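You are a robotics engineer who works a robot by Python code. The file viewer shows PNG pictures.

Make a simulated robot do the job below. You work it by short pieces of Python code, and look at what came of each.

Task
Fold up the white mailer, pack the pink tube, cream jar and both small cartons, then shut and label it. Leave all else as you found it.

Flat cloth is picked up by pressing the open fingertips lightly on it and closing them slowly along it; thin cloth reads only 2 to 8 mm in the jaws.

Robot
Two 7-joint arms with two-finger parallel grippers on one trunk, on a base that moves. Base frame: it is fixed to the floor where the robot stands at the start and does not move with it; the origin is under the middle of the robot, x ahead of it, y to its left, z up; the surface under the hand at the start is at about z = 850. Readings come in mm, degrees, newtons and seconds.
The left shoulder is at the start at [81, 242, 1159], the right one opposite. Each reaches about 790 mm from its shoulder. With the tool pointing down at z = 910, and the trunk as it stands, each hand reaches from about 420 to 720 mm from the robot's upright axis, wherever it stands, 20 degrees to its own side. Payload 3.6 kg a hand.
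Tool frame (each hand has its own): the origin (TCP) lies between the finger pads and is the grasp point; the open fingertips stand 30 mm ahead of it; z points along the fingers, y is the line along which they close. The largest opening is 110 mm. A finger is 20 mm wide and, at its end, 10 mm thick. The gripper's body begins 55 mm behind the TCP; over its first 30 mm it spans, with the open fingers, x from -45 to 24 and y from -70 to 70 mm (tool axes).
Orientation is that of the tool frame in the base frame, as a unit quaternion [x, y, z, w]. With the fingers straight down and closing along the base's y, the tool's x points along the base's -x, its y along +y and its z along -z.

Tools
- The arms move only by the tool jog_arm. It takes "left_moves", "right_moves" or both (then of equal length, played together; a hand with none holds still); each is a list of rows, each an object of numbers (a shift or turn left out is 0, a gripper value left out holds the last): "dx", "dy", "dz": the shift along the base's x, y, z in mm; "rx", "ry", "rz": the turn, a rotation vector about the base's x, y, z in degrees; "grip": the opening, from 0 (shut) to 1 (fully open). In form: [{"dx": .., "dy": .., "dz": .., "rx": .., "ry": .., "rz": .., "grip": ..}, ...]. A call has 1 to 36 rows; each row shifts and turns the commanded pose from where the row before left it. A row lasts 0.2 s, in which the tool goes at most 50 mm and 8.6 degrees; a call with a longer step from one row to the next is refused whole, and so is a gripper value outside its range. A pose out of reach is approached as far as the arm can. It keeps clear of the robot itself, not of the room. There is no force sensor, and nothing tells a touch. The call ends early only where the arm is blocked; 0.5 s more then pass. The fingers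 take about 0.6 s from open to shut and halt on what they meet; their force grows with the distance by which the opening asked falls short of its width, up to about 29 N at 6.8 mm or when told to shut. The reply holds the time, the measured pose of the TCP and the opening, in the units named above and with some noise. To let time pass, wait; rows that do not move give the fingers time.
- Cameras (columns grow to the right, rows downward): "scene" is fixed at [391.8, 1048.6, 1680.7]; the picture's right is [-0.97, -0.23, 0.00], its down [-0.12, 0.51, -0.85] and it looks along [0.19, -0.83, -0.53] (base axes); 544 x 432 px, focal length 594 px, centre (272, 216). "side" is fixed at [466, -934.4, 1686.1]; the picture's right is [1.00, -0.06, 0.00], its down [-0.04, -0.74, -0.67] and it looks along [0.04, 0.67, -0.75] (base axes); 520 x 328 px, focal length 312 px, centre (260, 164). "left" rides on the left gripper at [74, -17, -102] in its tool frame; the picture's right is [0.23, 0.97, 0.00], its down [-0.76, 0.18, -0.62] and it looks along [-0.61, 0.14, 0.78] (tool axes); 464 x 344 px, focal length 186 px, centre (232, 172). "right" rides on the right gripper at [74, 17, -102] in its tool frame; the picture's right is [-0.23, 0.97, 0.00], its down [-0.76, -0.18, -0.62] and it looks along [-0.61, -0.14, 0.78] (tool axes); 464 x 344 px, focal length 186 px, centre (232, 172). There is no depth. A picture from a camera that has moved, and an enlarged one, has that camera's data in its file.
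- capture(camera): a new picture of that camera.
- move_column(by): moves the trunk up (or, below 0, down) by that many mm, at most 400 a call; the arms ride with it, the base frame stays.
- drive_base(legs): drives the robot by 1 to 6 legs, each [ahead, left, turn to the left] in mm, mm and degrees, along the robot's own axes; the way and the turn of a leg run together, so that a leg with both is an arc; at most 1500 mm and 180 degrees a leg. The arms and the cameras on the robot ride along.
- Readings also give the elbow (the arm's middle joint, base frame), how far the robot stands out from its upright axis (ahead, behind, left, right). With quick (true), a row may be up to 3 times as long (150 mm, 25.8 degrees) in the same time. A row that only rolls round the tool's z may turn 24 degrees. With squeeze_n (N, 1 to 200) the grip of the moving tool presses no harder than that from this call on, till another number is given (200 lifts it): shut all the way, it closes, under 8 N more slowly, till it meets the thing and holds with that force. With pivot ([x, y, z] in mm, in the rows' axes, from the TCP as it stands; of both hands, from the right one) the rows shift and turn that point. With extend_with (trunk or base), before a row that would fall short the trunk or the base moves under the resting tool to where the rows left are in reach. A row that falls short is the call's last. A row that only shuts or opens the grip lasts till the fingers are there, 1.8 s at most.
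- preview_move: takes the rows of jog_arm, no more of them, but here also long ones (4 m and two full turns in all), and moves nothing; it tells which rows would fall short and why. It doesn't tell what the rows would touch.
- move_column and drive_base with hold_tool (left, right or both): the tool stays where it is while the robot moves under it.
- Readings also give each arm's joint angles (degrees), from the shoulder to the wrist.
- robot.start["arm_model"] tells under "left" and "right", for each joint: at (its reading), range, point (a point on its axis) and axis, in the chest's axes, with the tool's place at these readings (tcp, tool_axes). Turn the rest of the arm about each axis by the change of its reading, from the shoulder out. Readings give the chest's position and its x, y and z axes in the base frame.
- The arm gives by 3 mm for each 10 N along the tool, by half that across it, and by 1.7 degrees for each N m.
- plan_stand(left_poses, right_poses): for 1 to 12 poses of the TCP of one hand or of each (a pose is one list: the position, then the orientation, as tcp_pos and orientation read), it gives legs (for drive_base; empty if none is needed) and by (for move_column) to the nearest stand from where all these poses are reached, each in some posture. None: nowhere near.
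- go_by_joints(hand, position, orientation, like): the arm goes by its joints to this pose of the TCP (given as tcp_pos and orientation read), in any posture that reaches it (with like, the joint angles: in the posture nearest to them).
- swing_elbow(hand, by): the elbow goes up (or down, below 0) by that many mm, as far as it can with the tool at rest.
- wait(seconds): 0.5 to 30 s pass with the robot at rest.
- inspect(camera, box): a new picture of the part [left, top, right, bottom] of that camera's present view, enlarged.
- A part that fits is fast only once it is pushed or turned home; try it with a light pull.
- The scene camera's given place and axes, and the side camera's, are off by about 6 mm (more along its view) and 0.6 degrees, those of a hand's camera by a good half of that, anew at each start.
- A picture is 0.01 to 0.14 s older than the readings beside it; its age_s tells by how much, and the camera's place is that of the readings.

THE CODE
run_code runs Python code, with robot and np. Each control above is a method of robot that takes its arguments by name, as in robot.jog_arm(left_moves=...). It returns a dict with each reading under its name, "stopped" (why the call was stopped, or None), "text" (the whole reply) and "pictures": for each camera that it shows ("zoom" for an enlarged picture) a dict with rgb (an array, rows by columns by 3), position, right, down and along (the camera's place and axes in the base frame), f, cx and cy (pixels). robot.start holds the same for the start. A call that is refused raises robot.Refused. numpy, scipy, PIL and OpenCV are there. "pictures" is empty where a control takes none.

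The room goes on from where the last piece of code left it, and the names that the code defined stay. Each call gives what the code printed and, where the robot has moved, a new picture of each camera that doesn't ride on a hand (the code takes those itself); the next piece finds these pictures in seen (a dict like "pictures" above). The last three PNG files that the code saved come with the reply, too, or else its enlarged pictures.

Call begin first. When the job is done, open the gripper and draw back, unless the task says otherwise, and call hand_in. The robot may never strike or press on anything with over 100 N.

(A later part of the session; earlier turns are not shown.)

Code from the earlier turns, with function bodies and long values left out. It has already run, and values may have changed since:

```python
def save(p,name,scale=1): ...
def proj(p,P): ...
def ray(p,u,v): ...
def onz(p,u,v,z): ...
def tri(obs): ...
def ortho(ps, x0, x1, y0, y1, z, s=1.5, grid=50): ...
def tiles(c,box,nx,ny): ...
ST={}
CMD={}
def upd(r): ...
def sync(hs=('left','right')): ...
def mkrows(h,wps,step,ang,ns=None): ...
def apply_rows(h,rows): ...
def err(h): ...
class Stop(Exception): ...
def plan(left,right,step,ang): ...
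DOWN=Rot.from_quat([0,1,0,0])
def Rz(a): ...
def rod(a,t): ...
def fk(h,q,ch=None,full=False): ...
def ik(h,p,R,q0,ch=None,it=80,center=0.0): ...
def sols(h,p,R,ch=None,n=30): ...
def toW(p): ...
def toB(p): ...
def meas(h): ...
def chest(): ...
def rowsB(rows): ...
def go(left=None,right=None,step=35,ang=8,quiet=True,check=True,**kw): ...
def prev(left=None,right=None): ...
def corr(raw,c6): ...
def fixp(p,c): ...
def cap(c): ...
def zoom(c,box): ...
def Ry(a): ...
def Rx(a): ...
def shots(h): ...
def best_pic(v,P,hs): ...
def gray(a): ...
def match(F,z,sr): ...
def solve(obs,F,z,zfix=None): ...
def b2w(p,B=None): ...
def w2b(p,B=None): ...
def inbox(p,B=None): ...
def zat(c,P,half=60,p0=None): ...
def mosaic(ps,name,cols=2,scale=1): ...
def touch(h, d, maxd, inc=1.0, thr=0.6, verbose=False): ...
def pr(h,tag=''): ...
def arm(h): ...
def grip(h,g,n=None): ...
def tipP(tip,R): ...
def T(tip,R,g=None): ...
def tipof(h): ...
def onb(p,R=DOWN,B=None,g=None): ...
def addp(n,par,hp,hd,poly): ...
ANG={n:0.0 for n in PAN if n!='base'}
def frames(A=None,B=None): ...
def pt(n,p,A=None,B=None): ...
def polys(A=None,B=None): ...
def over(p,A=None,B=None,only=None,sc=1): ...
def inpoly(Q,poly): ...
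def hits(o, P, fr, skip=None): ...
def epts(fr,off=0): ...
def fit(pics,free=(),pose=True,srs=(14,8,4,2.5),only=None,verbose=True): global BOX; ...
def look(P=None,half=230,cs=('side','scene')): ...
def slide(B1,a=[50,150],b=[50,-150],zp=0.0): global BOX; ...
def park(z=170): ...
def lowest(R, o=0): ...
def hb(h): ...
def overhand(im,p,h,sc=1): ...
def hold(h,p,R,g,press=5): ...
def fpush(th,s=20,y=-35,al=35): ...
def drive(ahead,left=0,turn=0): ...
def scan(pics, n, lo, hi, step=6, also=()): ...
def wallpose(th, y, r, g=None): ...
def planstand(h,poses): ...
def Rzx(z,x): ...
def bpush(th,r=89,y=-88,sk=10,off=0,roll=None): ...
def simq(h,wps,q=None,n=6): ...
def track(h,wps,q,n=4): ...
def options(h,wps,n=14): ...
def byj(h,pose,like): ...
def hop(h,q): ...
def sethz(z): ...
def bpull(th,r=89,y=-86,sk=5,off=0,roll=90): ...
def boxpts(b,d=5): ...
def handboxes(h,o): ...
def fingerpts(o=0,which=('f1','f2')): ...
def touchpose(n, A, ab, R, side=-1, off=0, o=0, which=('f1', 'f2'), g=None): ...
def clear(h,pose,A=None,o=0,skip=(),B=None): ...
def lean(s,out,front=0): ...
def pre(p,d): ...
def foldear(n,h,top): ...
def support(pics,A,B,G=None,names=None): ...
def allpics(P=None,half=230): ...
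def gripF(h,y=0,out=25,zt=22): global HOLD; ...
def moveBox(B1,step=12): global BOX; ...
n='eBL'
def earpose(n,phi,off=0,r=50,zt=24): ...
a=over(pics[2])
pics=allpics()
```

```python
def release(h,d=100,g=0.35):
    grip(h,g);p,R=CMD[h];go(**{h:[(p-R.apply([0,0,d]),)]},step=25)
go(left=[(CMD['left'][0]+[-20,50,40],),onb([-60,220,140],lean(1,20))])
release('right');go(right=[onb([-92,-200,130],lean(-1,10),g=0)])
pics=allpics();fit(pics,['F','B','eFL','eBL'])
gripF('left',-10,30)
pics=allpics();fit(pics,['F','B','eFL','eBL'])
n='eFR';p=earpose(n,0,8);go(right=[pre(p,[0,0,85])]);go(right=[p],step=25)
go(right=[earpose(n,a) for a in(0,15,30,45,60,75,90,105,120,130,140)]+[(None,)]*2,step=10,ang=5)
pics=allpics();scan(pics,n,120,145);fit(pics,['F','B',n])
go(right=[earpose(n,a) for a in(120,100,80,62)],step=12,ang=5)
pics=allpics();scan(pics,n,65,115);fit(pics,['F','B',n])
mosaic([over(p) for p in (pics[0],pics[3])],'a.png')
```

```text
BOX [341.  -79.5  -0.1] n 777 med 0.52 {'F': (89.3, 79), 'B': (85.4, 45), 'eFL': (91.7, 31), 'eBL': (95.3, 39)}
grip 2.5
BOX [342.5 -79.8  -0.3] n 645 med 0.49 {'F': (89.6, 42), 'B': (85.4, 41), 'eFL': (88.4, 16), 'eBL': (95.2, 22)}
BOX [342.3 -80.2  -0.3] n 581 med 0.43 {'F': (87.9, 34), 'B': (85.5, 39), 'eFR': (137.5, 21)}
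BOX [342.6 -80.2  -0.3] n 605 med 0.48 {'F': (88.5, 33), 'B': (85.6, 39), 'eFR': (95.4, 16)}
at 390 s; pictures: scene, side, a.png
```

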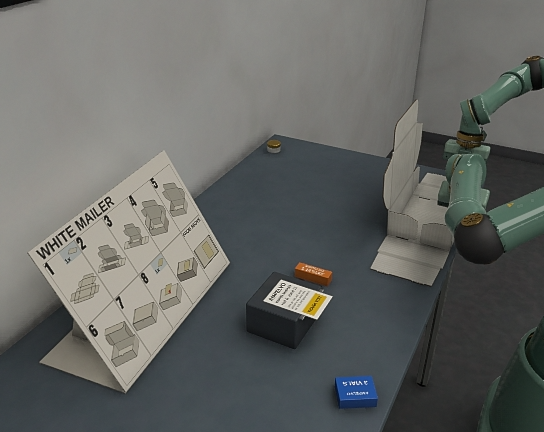

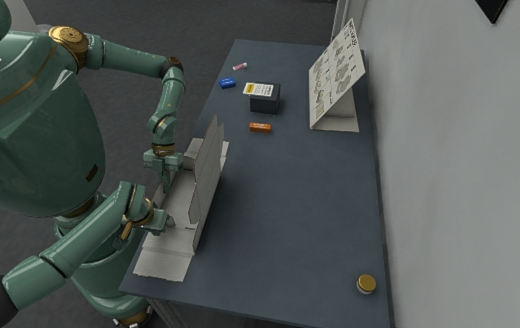

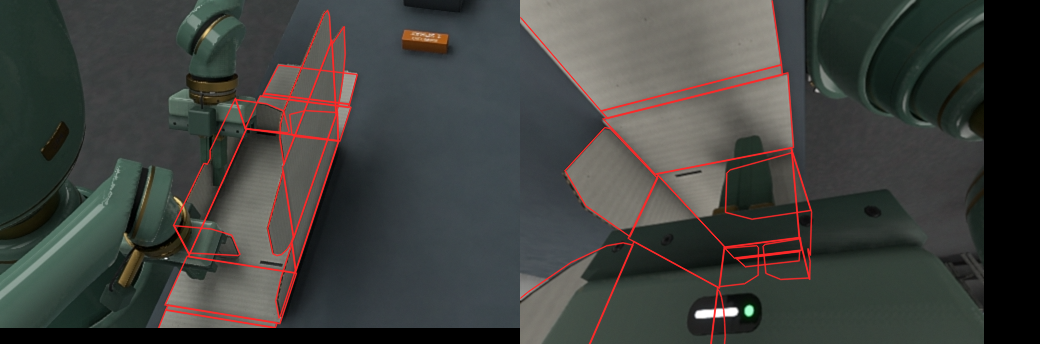

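```python
n='eBR'
go(right=[(CMD['right'][0]+[0,-25,10],),pre(earpose(n,0,8),[-110,-90,30]),pre(earpose(n,0,8),[5,-70,25]),earpose(n,0,8)],step=25)
go(right=[earpose(n,a) for a in(0,15,30,45,60)],step=10,ang=5)
ANG['B']=90
go(right=[earpose(n,a) for a in(75,90,100,110,120,130,137)]+[(None,)]*2,step=10,ang=5)
pics=allpics();scan(pics,'B',75,100);scan(pics,n,115,145);fit(pics,['F','B',n])
go(right=[earpose(n,a) for a in(120,100,80,62)],step=12,ang=5)
go(right=[(CMD['right'][0]+[-20,-50,40],),onb([-60,-230,130],lean(-1,20))])
pics=allpics();scan(pics,'B',75,100);scan(pics,n,65,115);fit(pics,['F','B','eFL','eBL','eFR','eBR','oL','oR'])
mosaic([over(p) for p in pics],'a.png')
```

```text
BOX [342.4 -79.1   0.1] n 604 med 0.5 {'F': (88.4, 33), 'B': (89.0, 55), 'eBR': (131.3, 30)}
BOX [341.9 -78.8  -0.4] n 686 med 0.54 {'F': (88.5, 32), 'B': (86.1, 50), 'eFL': (89.2, 13), 'eBL': (95.6, 24), 'eFR': (94.7, 32), 'eBR': (89.3, 35), 'oL': (0.6, 34), 'oR': (0.2, 36)}
at 401 s; pictures: scene, side, a.png
```

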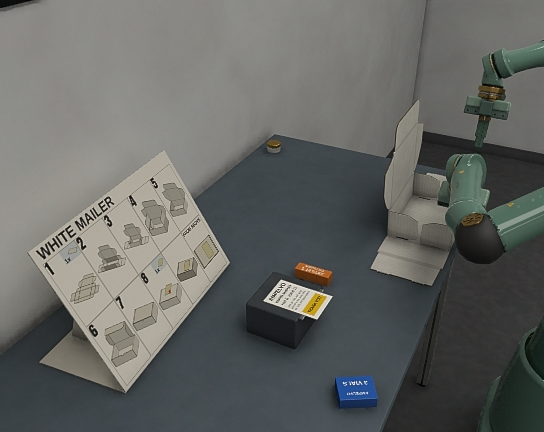

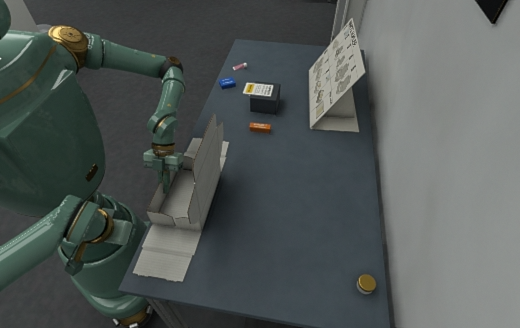

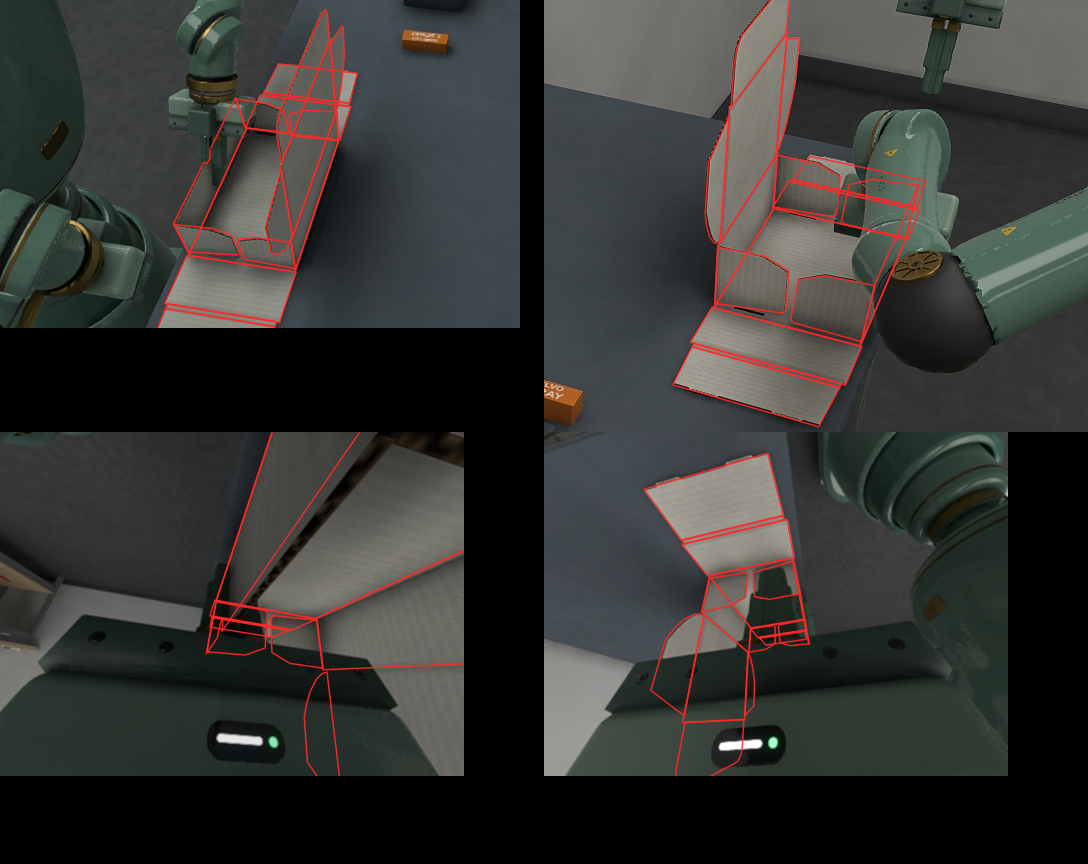

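```python
ANG.update(oL=0,oR=0)
moveBox([290,-80,0])
def sideR(s,al,yaw=0): return Rz(s*yaw)*Rx(-s*al)*DOWN
def liftpose(S,th,off=0):
    s=1 if S=='L' else -1
    R=sideR(s,np.interp(th,[0,30,90],[88,75,40]),np.interp(th,[0,30,90],[45,42,15]))
    return touchpose('o'+S,{'o'+S:th},(np.interp(th,[0,30,90],[-58,-55,-25]),s*176),R,-1,off)
def rollA(S,phi,th=90): return {'o'+S:th,'s'+S:phi/2,'i'+S:phi/2}
def rollpose(S,phi,x=0,gap=0.5,off=0):
    s=1 if S=='L' else -1;al=np.interp(phi,[0,90,180],[35,35,0]);R=sideR(s,al);fi='f2' if s>0 else 'f1';fo='f1' if s>0 else 'f2'
    r=np.interp(phi,[0,90,180],[45,42,56]);o=55.
    for it in range(6):
        p=touchpose('i'+S,rollA(S,phi),(x,s*(198.5+r)),R,-1,off,o,(fi,))
        if phi<90: break
        w=(s*w2b(p[1].apply(fingerpts(o,(fo,)))+p[0])[:,1]).min()
        o=max(5,o+(120+gap-w)/np.cos(np.radians(al))*0.9)
    return (p[0],p[1],o/110)
for th in(0,15,30,60,90):
    p=liftpose('R',th);print(th,(p[0]+p[1].apply([0,0,30])),clear('right',p,{'oR':th},0,['oR']))
for phi in(0,45,80,90,110,135,160,180):
    p=rollpose('R',phi);print(phi,w2b(p[0]+p[1].apply([0,0,30])),round(p[2]*110,1),clear('right',p,rollA('R',phi),p[2]*110,[]))
p=liftpose('R',0,10)
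w=[(p[0]+[-60,-50,110],sideR(-1,45,30)),pre(p,[-50,-20,0]),p]+[liftpose('R',t) for t in(30,60,90)]+[rollpose('R',a) for a in(0,90,180)]
simq('right',w);print(prev(right=w))
```

```text
0 [ 232.  -256.   -10.9] {'f1': (-4, 'iR'), 'f2': (10, 'iR'), 'body': (22, 'iR'), 'cam': (110, 'oR'), 'zmin': -65}
15 [ 233.5 -257.4    3.7] {'f1': (-1, 'iR'), 'f2': (12, 'sR'), 'body': (17, 'iR'), 'cam': (108, 'iR'), 'zmin': -41}
30 [ 235.  -255.4   18. ] {'f1': (2, 'iR'), 'f2': (13, 'sR'), 'body': (13, 'iR'), 'cam': (101, 'iR'), 'zmin': -16}
60 [ 250.  -239.3   44.3] {'f1': (7, 'iR'), 'f2': (18, 'iR'), 'body': (-1, 'iR'), 'cam': (62, 'iR'), 'zmin': 41}
90 [ 265. -210.   59.] {'f1': (8, 'eFR'), 'f2': (14, 'eFR'), 'body': (16, 'iR'), 'cam': (55, 'iR'), 'zmin': 86}
0 [   0.  -150.7  106.7] 55.0 {'f1': (0, 'iR'), 'f2': (53, 'iR'), 'body': (44, 'fR'), 'cam': (103, 'iR'), 'zmin': 143}
45 [   0.  -114.8   93.4] 55.0 {'f1': (0, 'iR'), 'f2': (17, 'oR'), 'body': (39, 'fR'), 'cam': (120, 'iR'), 'zmin': 129}
80 [   0.  -101.3   71.8] 55.0 {'f1': (1, 'iR'), 'f2': (5, 'oR'), 'body': (38, 'fR'), 'cam': (107, 'iR'), 'zmin': 108}
90 [  0.  -98.9  65.8] 52.8 {'f1': (1, 'iR'), 'f2': (1, 'oR'), 'body': (38, 'fR'), 'cam': (101, 'iR'), 'zmin': 102}
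110 [  0.  -97.4  54.2] 51.9 {'f1': (1, 'iR'), 'f2': (1, 'oR'), 'body': (37, 'fR'), 'cam': (92, 'iR'), 'zmin': 103}
135 [  0.  -99.6  39.3] 43.9 {'f1': (0, 'iR'), 'f2': (1, 'oR'), 'body': (30, 'tuck'), 'cam': (81, 'iR'), 'zmin': 102}
160 [   0.  -106.6   26. ] 28.1 {'f1': (1, 'iR'), 'f2': (1, 'oR'), 'body': (29, 'fR'), 'cam': (70, 'oR'), 'zmin': 102}
180 [   0.  -115.3   18.5] 10.5 {'f1': (-3, 'eFR'), 'f2': (1, 'oR'), 'body': (27, 'oR'), 'cam': (64, 'iR'), 'zmin': 103}
q [ 47.  98. -89. 144.  48. -19. 101.] e 0.23 elbow [ -51. -650.  380.] wrist [  94. -464.  213.]
q [  38.   63. -117.  109.  -90.  -73.  172.] e 1.455 elbow [  33. -603.  220.] wrist [  26. -431.  -13.]
q [  39.   60. -109.  107.  -91.  -64.  172.] e 1.441 elbow [  45. -594.  210.] wrist [  76. -411.  -13.]
q [ 22.  72. -79. 125. -88. -30. 172.] e 1.04 elbow [  -3. -624.  249.] wrist [  93. -413.   76.]
q [ 34.  74. -71. 132.  49. -16.  98.] e 0.0 elbow [  19. -629.  272.] wrist [ 161. -402.  163.]
q [ 50.  61. -68. 131.  85. -58.  93.] e 0.0 elbow [  86. -598.  249.] wrist [ 228. -347.  228.]
q [ 62.  59. -65. 122. 113. -77.  77.] e 0.0 elbow [ 118. -589.  272.] wrist [ 290. -357.  287.]
q [ 58.  49. -68. 119. 102. -74.  82.] e 0.0 elbow [ 142. -554.  236.] wrist [ 290. -305.  246.]
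q [  78.   32.  -92.  112.  102. -102.  114.] e 0.0 elbow [ 224. -475.  274.] wrist [ 290. -195.  239.]
right hand would fall short: row 1, 2, 3, 4, 5 (row 1: joint 4 at its end (1 is at the shoulder); short by 33.0 mm and 25.0 degrees; another posture of the arm reaches the last pose; with extend_with the robot looks for a place from which the rows are in reach)
at 403 s; pictures: scene, side
```

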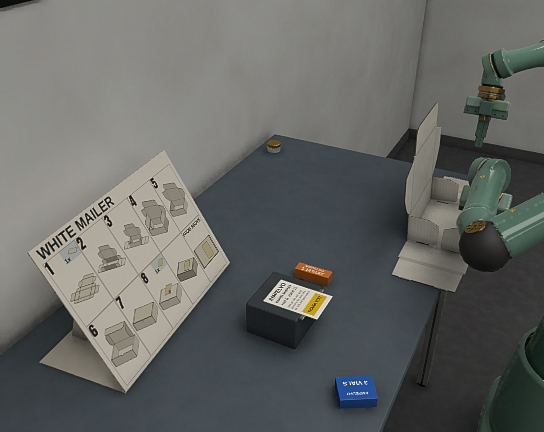

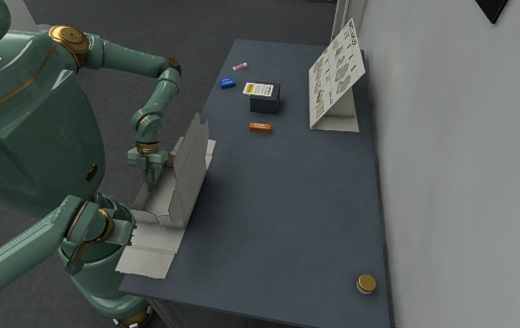

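```python
pics=allpics();scan(pics,'B',78,100);fit(pics,['F','B','lid','eFL','eBL','eFR','eBR'])
def liftpose(S,th,off=0):
    s=1 if S=='L' else -1
    R=sideR(s,np.interp(th,[0,90],[58,35]),np.interp(th,[0,30,90],[20,20,0]))
    return touchpose('i'+S,{'o'+S:th},(np.interp(th,[0,25,90],[-56,-52,0]),s*np.interp(th,[0,50,90],[245,245,243.5])),R,-1,off)
for th in(0,15,30,60,90):
    p=liftpose('R',th);print(th,(p[0]+p[1].apply([0,0,30])),clear('right',p,{'oR':th},0,['iR']))
p=liftpose('R',0,8)
w=[pre(p,[-15,-70,90]),pre(p,[-15,-50,5]),p]+[liftpose('R',t) for t in(30,60,90)]+[rollpose('R',a) for a in(0,90,180)]
simq('right',w);print(prev(right=w))
mosaic([over(p) for p in pics[:2]],'a.png')
```

```text
BOX [291.4 -79.9  -0.4] n 639 med 0.53 {'F': (88.5, 32), 'B': (85.3, 41), 'lid': (1.1, 6), 'eFL': (89.0, 8), 'eBL': (95.3, 24), 'eFR': (93.3, 17), 'eBR': (86.6, 35)}
0 [ 233.9 -324.6  -33.1] {'f1': (45, 'sR'), 'f2': (54, 'sR'), 'body': (42, 'iR'), 'cam': (96, 'iR'), 'zmin': -37}
15 [ 236.3 -327.5    7.3] {'f1': (42, 'sR'), 'f2': (50, 'sR'), 'body': (47, 'iR'), 'cam': (98, 'iR'), 'zmin': 10}
30 [ 241.9 -318.7   45.6] {'f1': (42, 'sR'), 'f2': (47, 'sR'), 'body': (51, 'iR'), 'cam': (97, 'iR'), 'zmin': 55}
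60 [ 266.2 -272.3  104.4] {'f1': (45, 'sR'), 'f2': (45, 'sR'), 'body': (59, 'iR'), 'cam': (95, 'iR'), 'zmin': 127}
90 [ 290.6 -208.1  126.5] {'f1': (45, 'sR'), 'f2': (42, 'sR'), 'body': (45, 'fR'), 'cam': (105, 'iR'), 'zmin': 162}
q [  67.   95. -105.  117.  164.  -39.  -16.] e 0.128 elbow [ -44. -650.  361.] wrist [ 154. -570.  166.]
q [-22.  64.  -9. 106. 138. -49.   5.] e 0.0 elbow [ -83. -617.  232.] wrist [ 154. -550.   80.]
q [-17.  41.   1. 109. 114. -69.  30.] e 0.0 elbow [-110. -540.  139.] wrist [ 169. -500.   75.]
q [-15.  54.   3. 127. 107. -68.  56.] e 0.0 elbow [ -84. -590.  187.] wrist [ 183. -478.  186.]
q [ 22.  62. -25. 129. 110. -77.  75.] e 0.0 elbow [  24. -608.  224.] wrist [ 239. -419.  266.]
q [ 56.  52. -54. 123. 113. -88.  87.] e 0.0 elbow [ 130. -567.  243.] wrist [ 290. -334.  307.]
q [ 58.  57. -60. 122. 113. -80.  79.] e 0.0 elbow [ 115. -586.  261.] wrist [ 290. -357.  287.]
q [ 57.  48. -66. 119. 101. -76.  83.] e 0.0 elbow [ 140. -552.  230.] wrist [ 290. -305.  246.]
q [  78.   31.  -92.  112.  102. -103.  114.] e 0.0 elbow [ 224. -475.  273.] wrist [ 291. -195.  239.]
every row is in reach
at 403 s; pictures: scene, side, a.png
```

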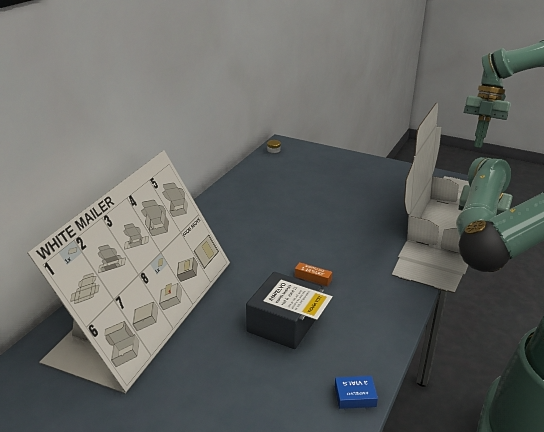

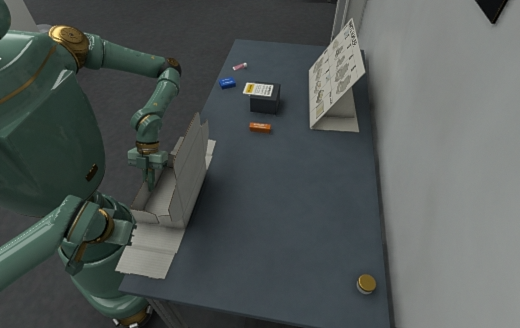

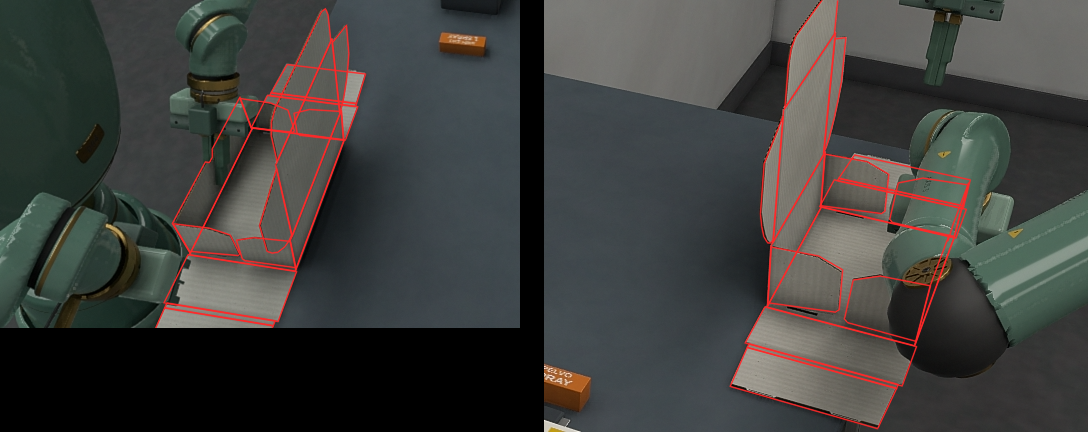

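```python
p=liftpose('R',0,8)
go(right=[pre(p,[-20,-70,95])]);go(right=[pre(p,[-20,-50,10]),pre(p,[-6,0,0])],step=20)
go(right=[liftpose('R',t) for t in(0,10,20,30,40,50)],step=10,ang=5);pr('right')
pics=allpics();scan(pics,'oR',30,60);fit(pics,['F','B','oR','iR']);a=over(pics[0])
ANG['iR']=0
go(right=[liftpose('R',t) for t in(60,70,80,90)],step=10,ang=5);pr('right')
pics=allpics();scan(pics,'oR',70,95);fit(pics,['F','B','oR','iR'])
mosaic([a,over(pics[0]),over(pics[1]),over(pics[2])],'a.png')
```

```text
Traceback (most recent call last):
  File "code62", line 2, in <module>
    go(right=[pre(p,[-20,-70,95])]);go(right=[pre(p,[-20,-50,10]),pre(p,[-6,0,0])],step=20)
                                    ~~^^^^^^^^^^^^^^^^^^^^^^^^^^^^^^^^^^^^^^^^^^^^^^^^^^^^^
  File "code8", line 21, in go
    if not t.startswith('every row is in reach'): raise Stop('PREVIEW '+t)
                                                  ^^^^^^^^^^^^^^^^^^^^^^^^
Stop: PREVIEW right hand would fall short: row 2, 3, 4, 5, 6, 7, 8 (row 2: joint 3, 5 at its end (1 is at the shoulder); short by 4.0 mm and 0.0 degrees; another posture of the arm reaches the last pose; with extend_with the robot looks for a place from which the rows are in reach)
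at 407 s; pictures: scene, side
```

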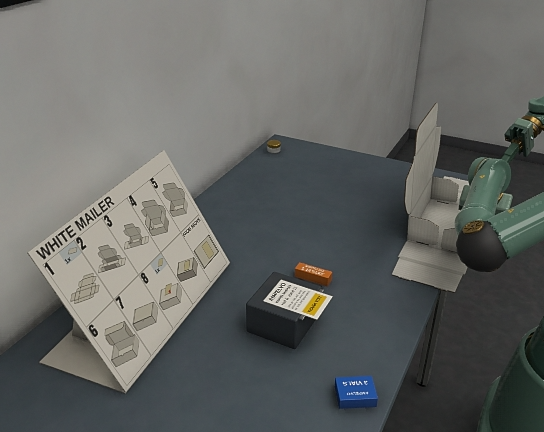

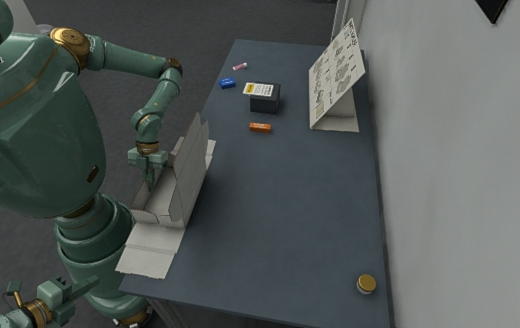

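```python
arm('right')
r=upd(robot.swing_elbow(hand='right',by=-150));print(r['text'][-300:]);arm('right');sync(['right'])
w=[pre(p,[-20,-50,10]),pre(p,[-6,0,0])]+[liftpose('R',t) for t in(0,30,60,90)]
print(prev(right=w))
```

```text
right q [  83.1   98.7 -118.   119.4  163.9  -40.2   -9.6] elbow [ -60.8 -651.1  353.8]
ched as far as the arm can: row 1
trunk travel left (down, up): [-327.0, 436.0]
robot x, y, heading: [-163.1, -236.7, -13.1]
stands out: [376.0, 305.0, 465.0, 615.0]
chest position: [-119.4, -245.8, 1213.1]
chest axes: [[0.9673, -0.2213, -0.1237], [0.2231, 0.9748, 0.0002], [0.1205, -0.0277, 0.9923]]
right q [ 118.6  105.5 -146.4  119.2  149.4  -47.3    6.4] elbow [ -91.6 -643.   315.9]
right hand would fall short: row 1, 2, 3 (row 1: joint 3, 5 at its end (1 is at the shoulder); short by 57.0 mm and 0.0 degrees; another posture of the arm reaches the last pose; with extend_with the robot looks for a place from which the rows are in reach)
at 408 s; pictures: scene, side
```

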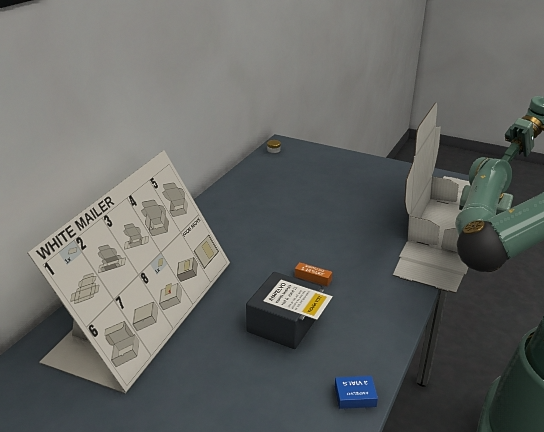

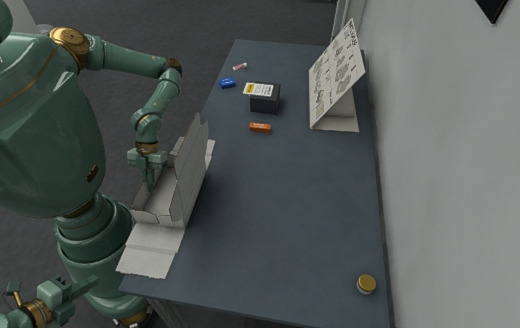

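```python
Rn=sideR(-1,30,10);pn=T([235,-420,130],Rn)
print(prev(right=[pn]))
for o in sols('right',pn[0],Rn,None,12): print(o[0].round(0),round(o[1]),o[2].round(0))
go(right=[pn]);arm('right')
```

```text
every row is in reach
[ 42.  98. -47. 127. 133. -68.  50.] 17 [ -37. -650.  391.]
[125. -12. 124. 127.  49. 100.  56.] 11 [ 242. -295.  489.]
[ 124.  -13.  123.  127.  -69. -101.  -62.] 10 [ 243. -293.  487.]
[-15. 141. -24. 127.   0.  34. 136.] 6 [  72. -542.  571.]
[ -28.   78.   33.  127. -102.   89. -169.] 3 [ -48. -647.  307.]
right q [ 109.9   96.5 -110.3  126.4  131.3  -78.    56.3] elbow [ -43.8 -649.5  352.4]
at 410 s; pictures: scene, side
```

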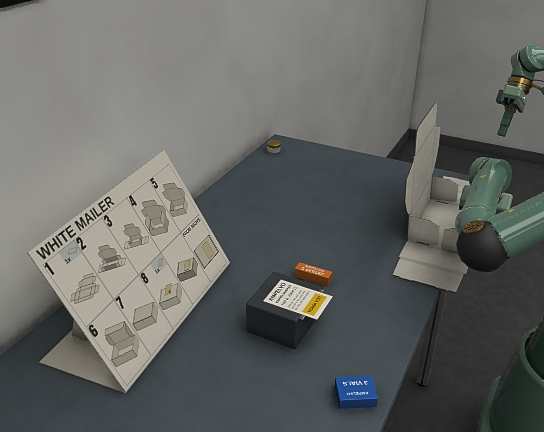

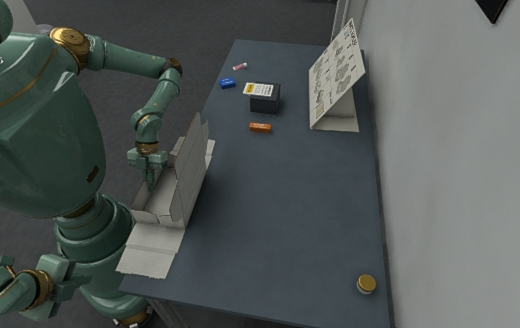

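```python
def drive(ahead,left=0,turn=0,hold=None):
    kw={} if hold is None else dict(hold_tool=hold)
    r=upd(robot.drive_base(legs=[[ahead,left,turn]],**kw));sync()
    if r['stopped']: print(r['text'])
    print('robot',toW(list(ST['robot x, y, heading'][:2])+[850])[:2],ST['robot x, y, heading'][2]+13,'chest',chest()[0])
go(right=[T([270,-330,120],sideR(-1,15,10))]);arm('right')
print(CMD['left'][0]);drive(-50,-70,hold='left');print(CMD['left'][0])
go(right=[T([240,-400,70],sideR(-1,30,15))]);arm('right')
upd(robot.swing_elbow(hand='right',by=-90));arm('right');sync(['right'])
pics=allpics();fit(pics,['F','B'])
p=liftpose('R',0,8)
w=[pre(p,[-20,-55,45]),pre(p,[-20,-50,10]),pre(p,[-6,0,0])]+[liftpose('R',t) for t in(0,30,60,90)]
print(prev(right=w))
```

```text
right q [ 108.5   68.9 -108.9  129.8  116.   -79.5   91.4] elbow [  99.5 -622.   379.9]
[214. -75.  48.]
robot [-155.6 -163.5] 0.0 chest [-110.1 -164.2  364.9]
[215.4 -74.   48.2]
right q [  94.6   75.4 -108.1  124.3  108.4  -54.6   71.9] elbow [  16.8 -703.6  349.4]
right q [ 34.2  69.5 -38.6 124.4 107.4 -78.4  79.5] elbow [ -11.6 -690.5  257.9]
BOX [291.9 -79.2   0.1] n 708 med 0.46 {'F': (88.9, 62), 'B': (84.8, 45)}
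every row is in reach
at 416 s; pictures: scene, side, 849_zoom.png, 851_zoom.png
```

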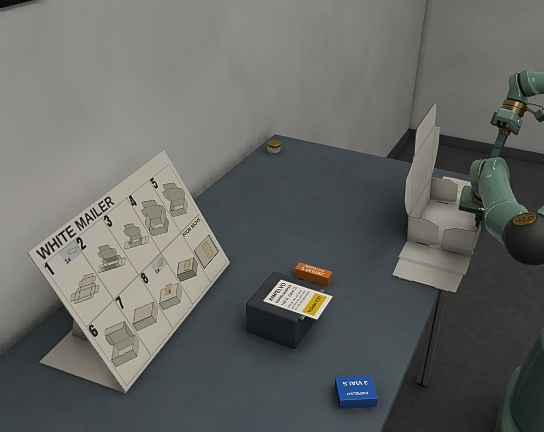

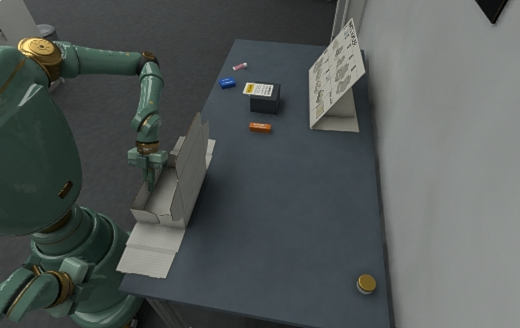

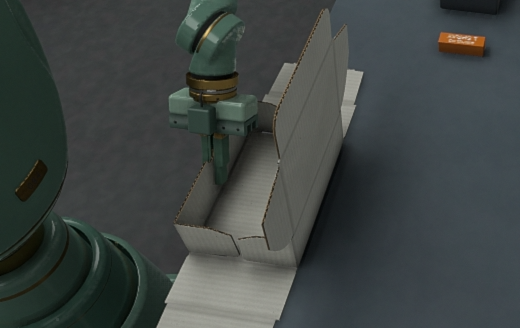

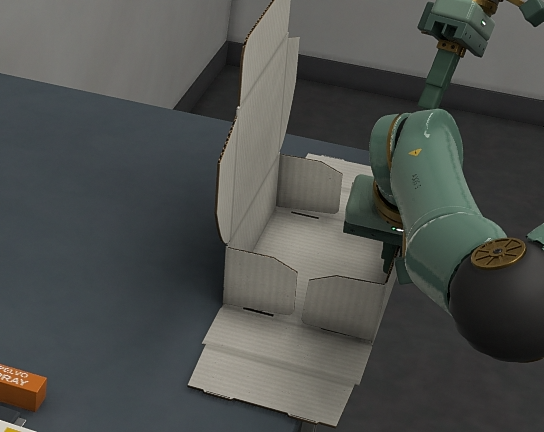

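```python
go(right=w[:3],step=20);arm('right')
go(right=[liftpose('R',t) for t in(0,10,20,30,40,50)],step=10,ang=5);pr('right')
pics=allpics();scan(pics,'oR',30,60);fit(pics,['F','B','oR','iR']);a=over(pics[0])
ANG['iR']=0
go(right=[liftpose('R',t) for t in(60,70,80,90)],step=10,ang=5);pr('right');arm('right')
pics=allpics();scan(pics,'oR',70,95);fit(pics,['F','B','oR','iR'])
mosaic([a,over(pics[0]),over(pics[1]),over(pics[2])],'a.png')
```

```text
right q [  8.3  54.9 -36.2 109.  108.1 -40.1  33.2] elbow [ -64.9 -652.5  169.7]
 cmd [ 255.3 -309.8  111.1] meas [ 256.1 -312.   111.2] err [ 0.8 -2.2  0.1] [-0.3  0.2  0.3] open 0.0 chest [-109.9 -165.   365.6]
BOX [291.9 -77.9   0.7] n 790 med 0.62 {'F': (89.0, 75), 'B': (85.0, 44), 'oR': (45.6, 17), 'iR': (10.3, 77)}
 cmd [ 293.6 -223.3  151.1] meas [ 293.  -225.2  150.7] err [-0.7 -1.9 -0.4] [-0.3  0.1 -0.2] open 0.0 chest [-110.  -165.   365.6]
right q [ 64.1  35.7 -58.5 109.3 110.9 -91.7  90.1] elbow [ 142.7 -566.6  229.2]
BOX [291.7 -77.5   0.6] n 661 med 0.61 {'F': (90.6, 55), 'B': (84.9, 40), 'oR': (88.6, 42), 'iR': (3.8, 42)}
at 425 s; pictures: scene, side, a.png
```

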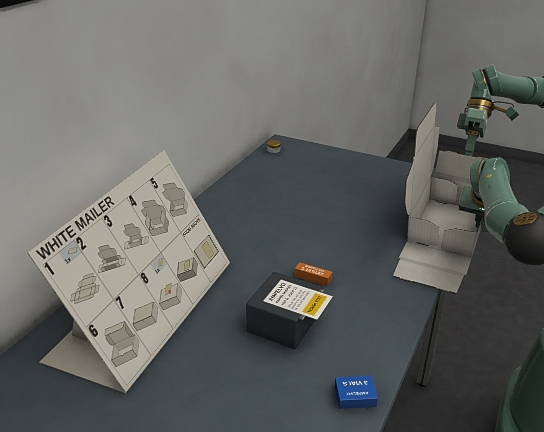

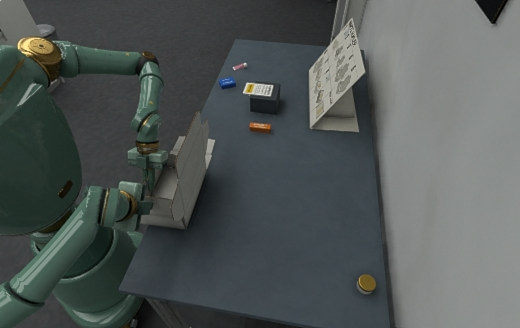

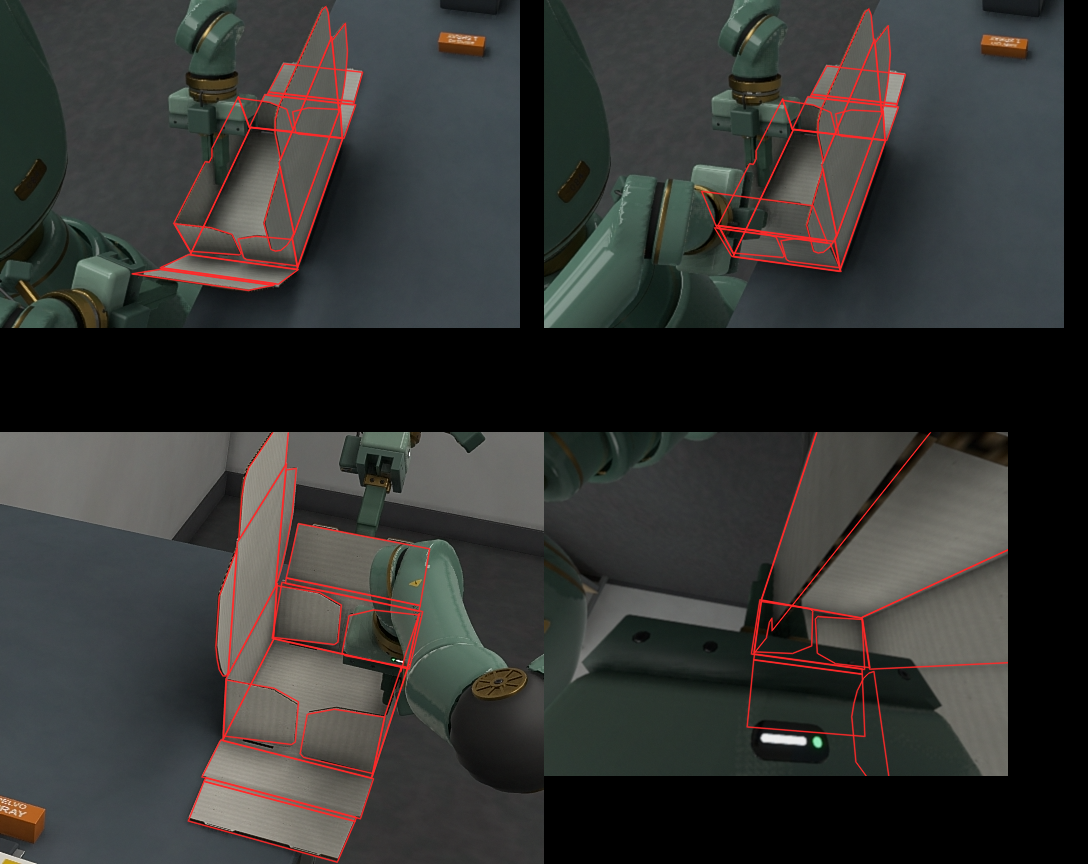

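```python
go(right=[rollpose('R',0)],step=4)
go(right=[rollpose('R',a) for a in(15,30,45,60,75,90,100)],step=6,ang=4);pr('right')
ANG.update(rollA('R',100))
pics=allpics();fit(pics,['F','B','oR','sR','iR','eFR','eBR'])
mosaic([over(pics[0]),over(pics[1]),zat('side',b2w([0,-100,60]),80),zat('scene',b2w([0,-100,60]),80)],'a.png')
```

```text
cmd [ 292.9 -190.8   85.8] meas [ 291.9 -192.5   86.3] err [-1.  -1.6  0.5] [ 0.1  0.  -0.1] open 52.7 chest [-110.  -165.1  365.2]
BOX [291.5 -78.3   0.2] n 626 med 0.38 {'F': (89.6, 52), 'B': (85.0, 41), 'oR': (91.5, 23), 'sR': (49.3, 0), 'iR': (47.5, 60), 'eFR': (48.1, 4), 'eBR': (341.5, 4)}
at 431 s; pictures: scene, side, a.png
```

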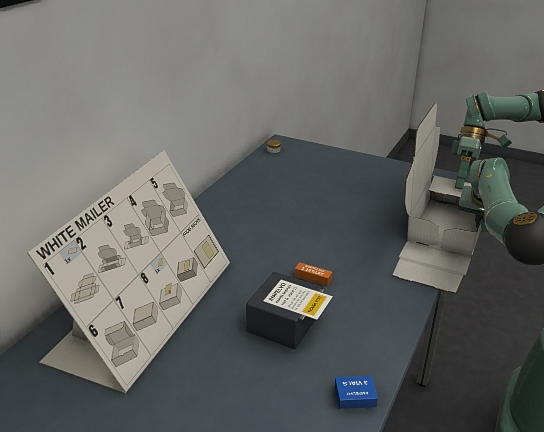

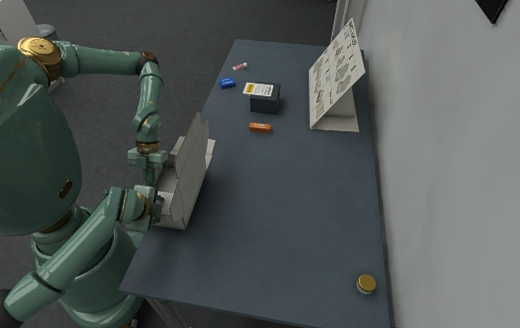

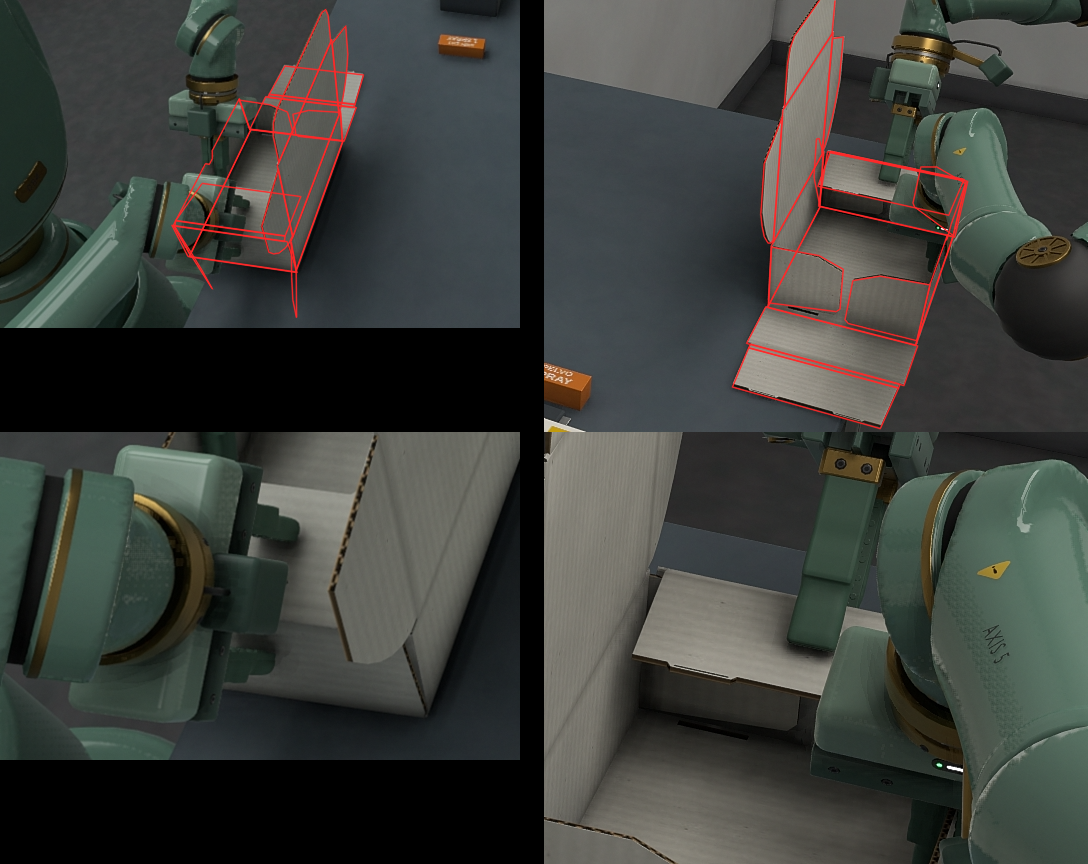

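```python
ANG.update(eFR=90,eBR=90)
go(right=[rollpose('R',a) for a in(110,120,130,140,150,160)],step=5,ang=3);pr('right')
ANG.update(rollA('R',160))
pics=allpics();fit(pics,['F','B','oR','iR'])
mosaic([over(pics[1]),zat('scene',b2w([20,-100,40]),70),zat('side',b2w([0,-100,60]),80),pics[3]],'a.png')
```

```text
cmd [ 291.8 -188.9   55.7] meas [ 292.3 -189.9   56. ] err [ 0.5 -1.   0.3] [-0.3  0.  -0.1] open 28.8 chest [-109.9 -164.9  365.2]
BOX [291.6 -79.3   0. ] n 550 med 0.44 {'F': (89.7, 54), 'B': (85.3, 37), 'oR': (93.4, 13), 'iR': (65.0, 26)}
at 434 s; pictures: scene, side, a.png
```

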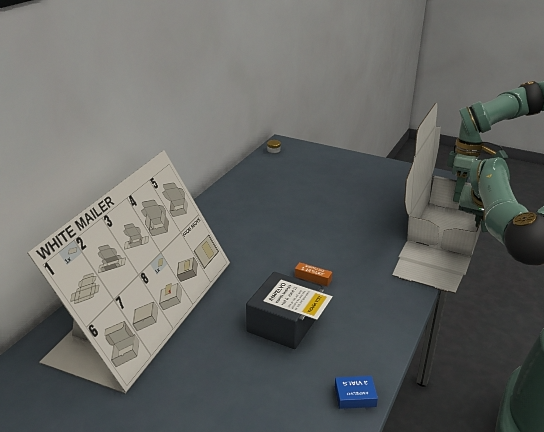

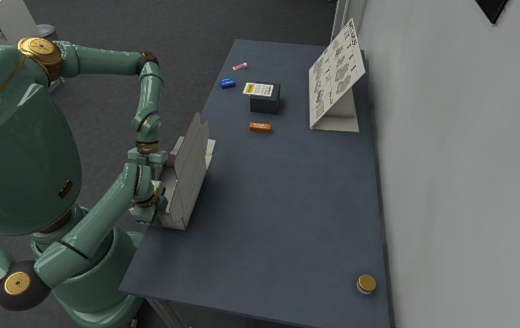

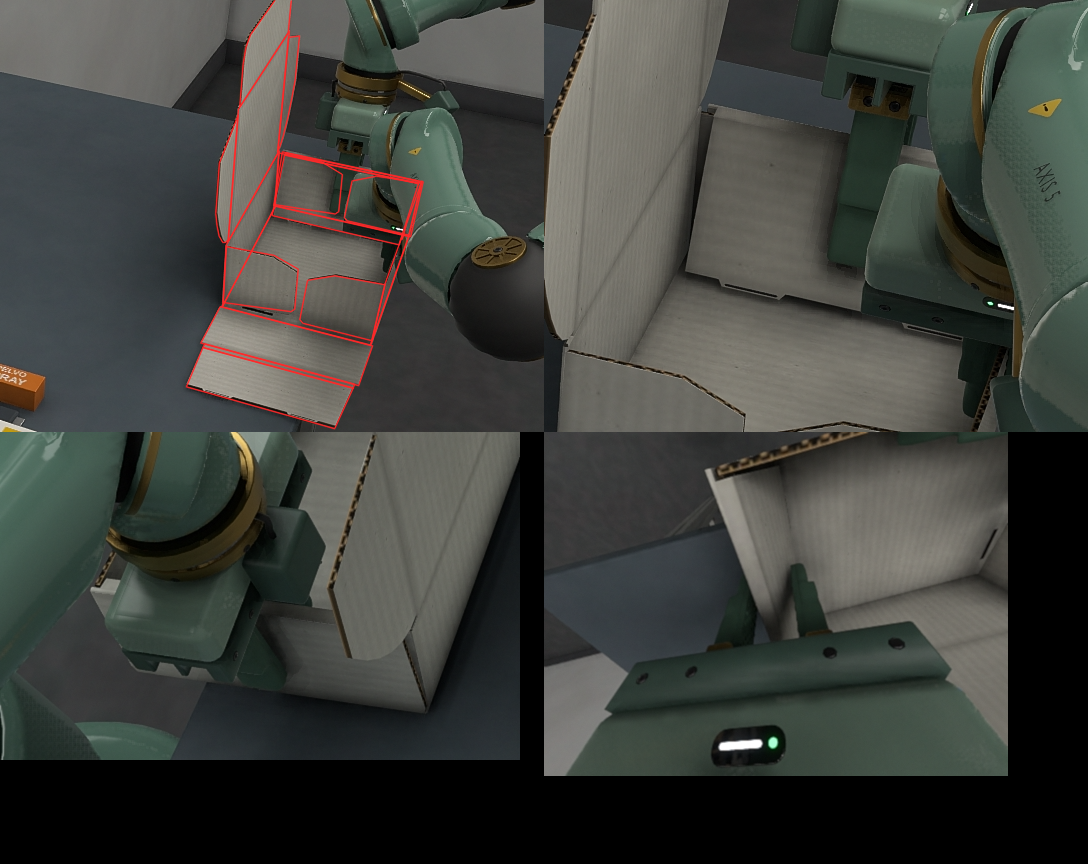

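```python
go(right=[rollpose('R',a) for a in(165,170,175,180)],step=3,ang=2);pr('right')
print(grip('right',0,200));pr('right')
a=zat('scene',b2w([30,-105,20]),50)
go(right=[(None,None,0.2),(None,None,0.35),(None,None,0.5)]);upd(robot.wait(seconds=1))
mosaic([a,zat('scene',b2w([30,-105,20]),50),zat('side',b2w([0,-100,60]),80),cap('right')],'a.png')
```

```text
cmd [ 291.6 -194.6   48.5] meas [ 291.2 -191.5   57.4] err [-0.4  3.1  8.9] [2.1 0.  0.1] open 23.2 chest [-111.3 -162.6  364.9]
23.1
 cmd [ 291.6 -194.6   48.5] meas [ 291.1 -191.6   57.4] err [-0.6  2.9  8.9] [ 2.1  0.  -0. ] open 23.1 chest [-111.4 -162.7  364.8]
at 438 s; pictures: scene, side, a.png
```

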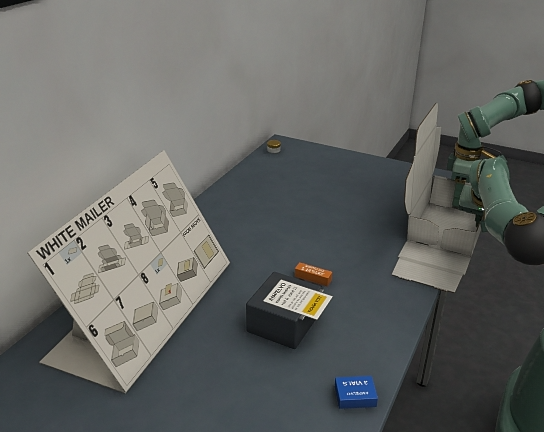

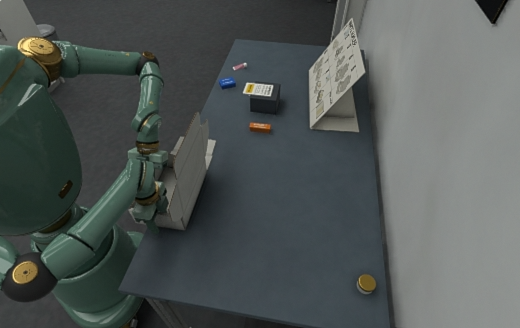

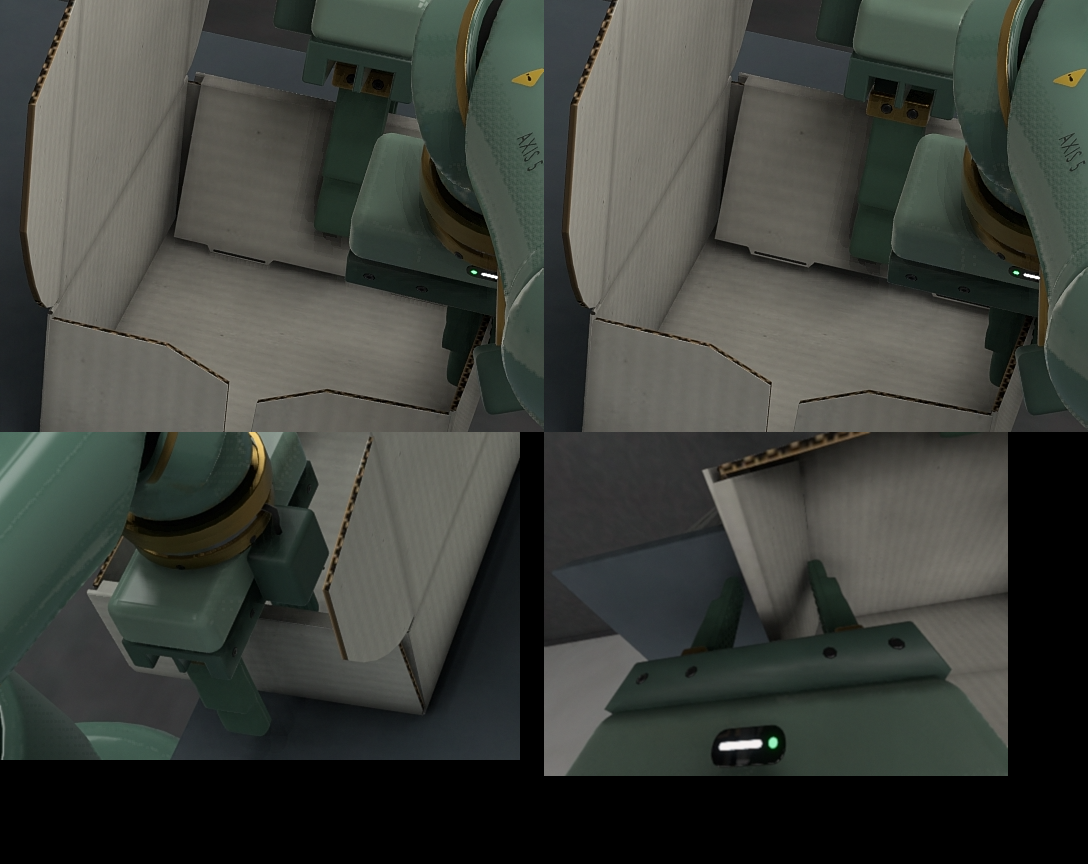

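```python
pr('right')
for g in(0.35,0.25,0.18,0.1,0.0):
    go(right=[(CMD['right'][0]+[0,0,0.7],None,g),(None,),(None,)]);pr('right')
mosaic([zat('scene',b2w([30,-105,20]),50),cap('right')],'a.png')
```

```text
cmd [ 291.6 -194.6   48.5] meas [ 291.9 -195.8   49.2] err [ 0.3 -1.3  0.7] [ 0.  -0.1 -0.1] open 55.4 chest [-109.6 -165.1  365.2]
 cmd [ 291.6 -194.6   49.2] meas [ 291.5 -194.5   48.4] err [-0.1  0.1 -0.8] [-0.1  0.5 -0.1] open 38.9 chest [-109.6 -165.2  365.2]
 cmd [ 291.6 -194.6   49.9] meas [ 289.9 -191.7   49.9] err [-1.8  2.9 -0. ] [ 0.5  0.4 -0.1] open 28.5 chest [-109.6 -165.2  365.2]
 cmd [ 291.6 -194.6   50.6] meas [ 290.9 -193.3   50.7] err [-0.7  1.3  0.1] [ 0.8  0.2 -0.3] open 23.1 chest [-109.6 -165.3  365.2]
 cmd [ 291.6 -194.6   51.3] meas [ 293.5 -195.4   50.5] err [ 1.8 -0.8 -0.8] [ 0.1  0.4 -0.2] open 12.0 chest [-109.6 -165.1  365.2]
 cmd [ 291.6 -194.6   52. ] meas [ 292.1 -195.1   51.2] err [ 0.4 -0.5 -0.8] [-0.1  0.2 -0.1] open 8.7 chest [-109.5 -165.2  365.2]
at 443 s; pictures: scene, side, a.png
```

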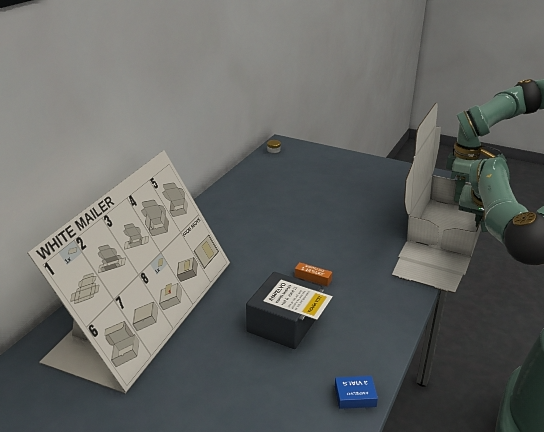

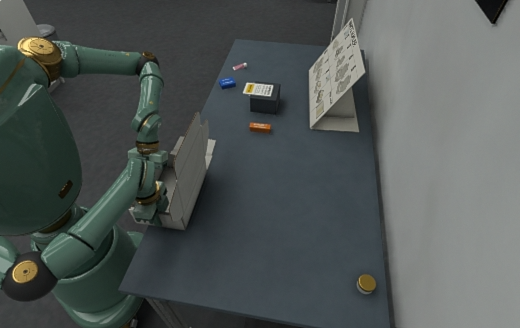

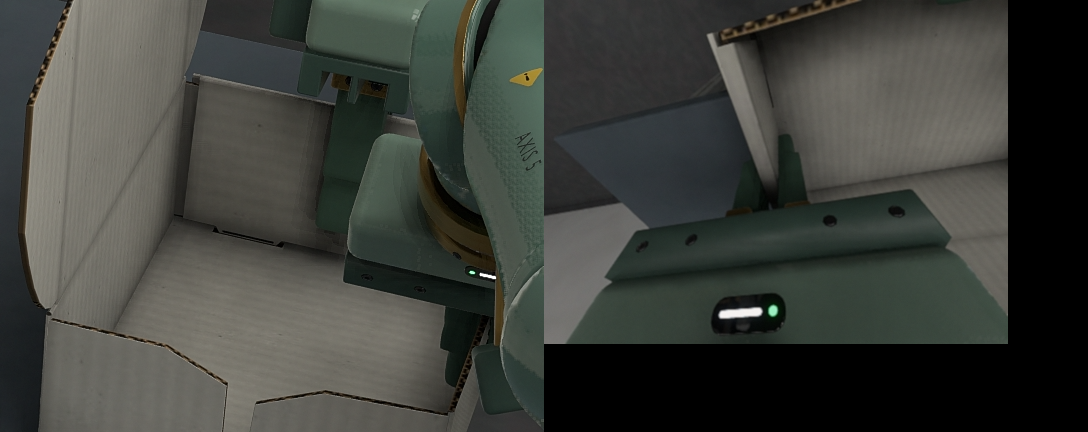

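```python
go(right=[(CMD['right'][0]+[0,0,-4],),(None,),(None,),(None,)],step=2);pr('right')
a=zat('scene',b2w([35,-110,10]),30)
go(right=[(None,None,0.1),(None,None,0.15),(None,None,0.25),(None,None,0.4)]);upd(robot.wait(seconds=1.5))
go(right=[(CMD['right'][0]+[0,0,80],)],step=20)
mosaic([a,zat('scene',b2w([35,-110,10]),30),zat('side',b2w([0,-100,50]),80),cap('right')],'a.png')
```

```text
cmd [ 291.6 -194.6   48. ] meas [ 292.1 -195.    51.2] err [ 0.5 -0.4  3.2] [-0.   0.2 -0.1] open 8.7 chest [-109.9 -165.1  365.2]
at 449 s; pictures: scene, side, a.png
```

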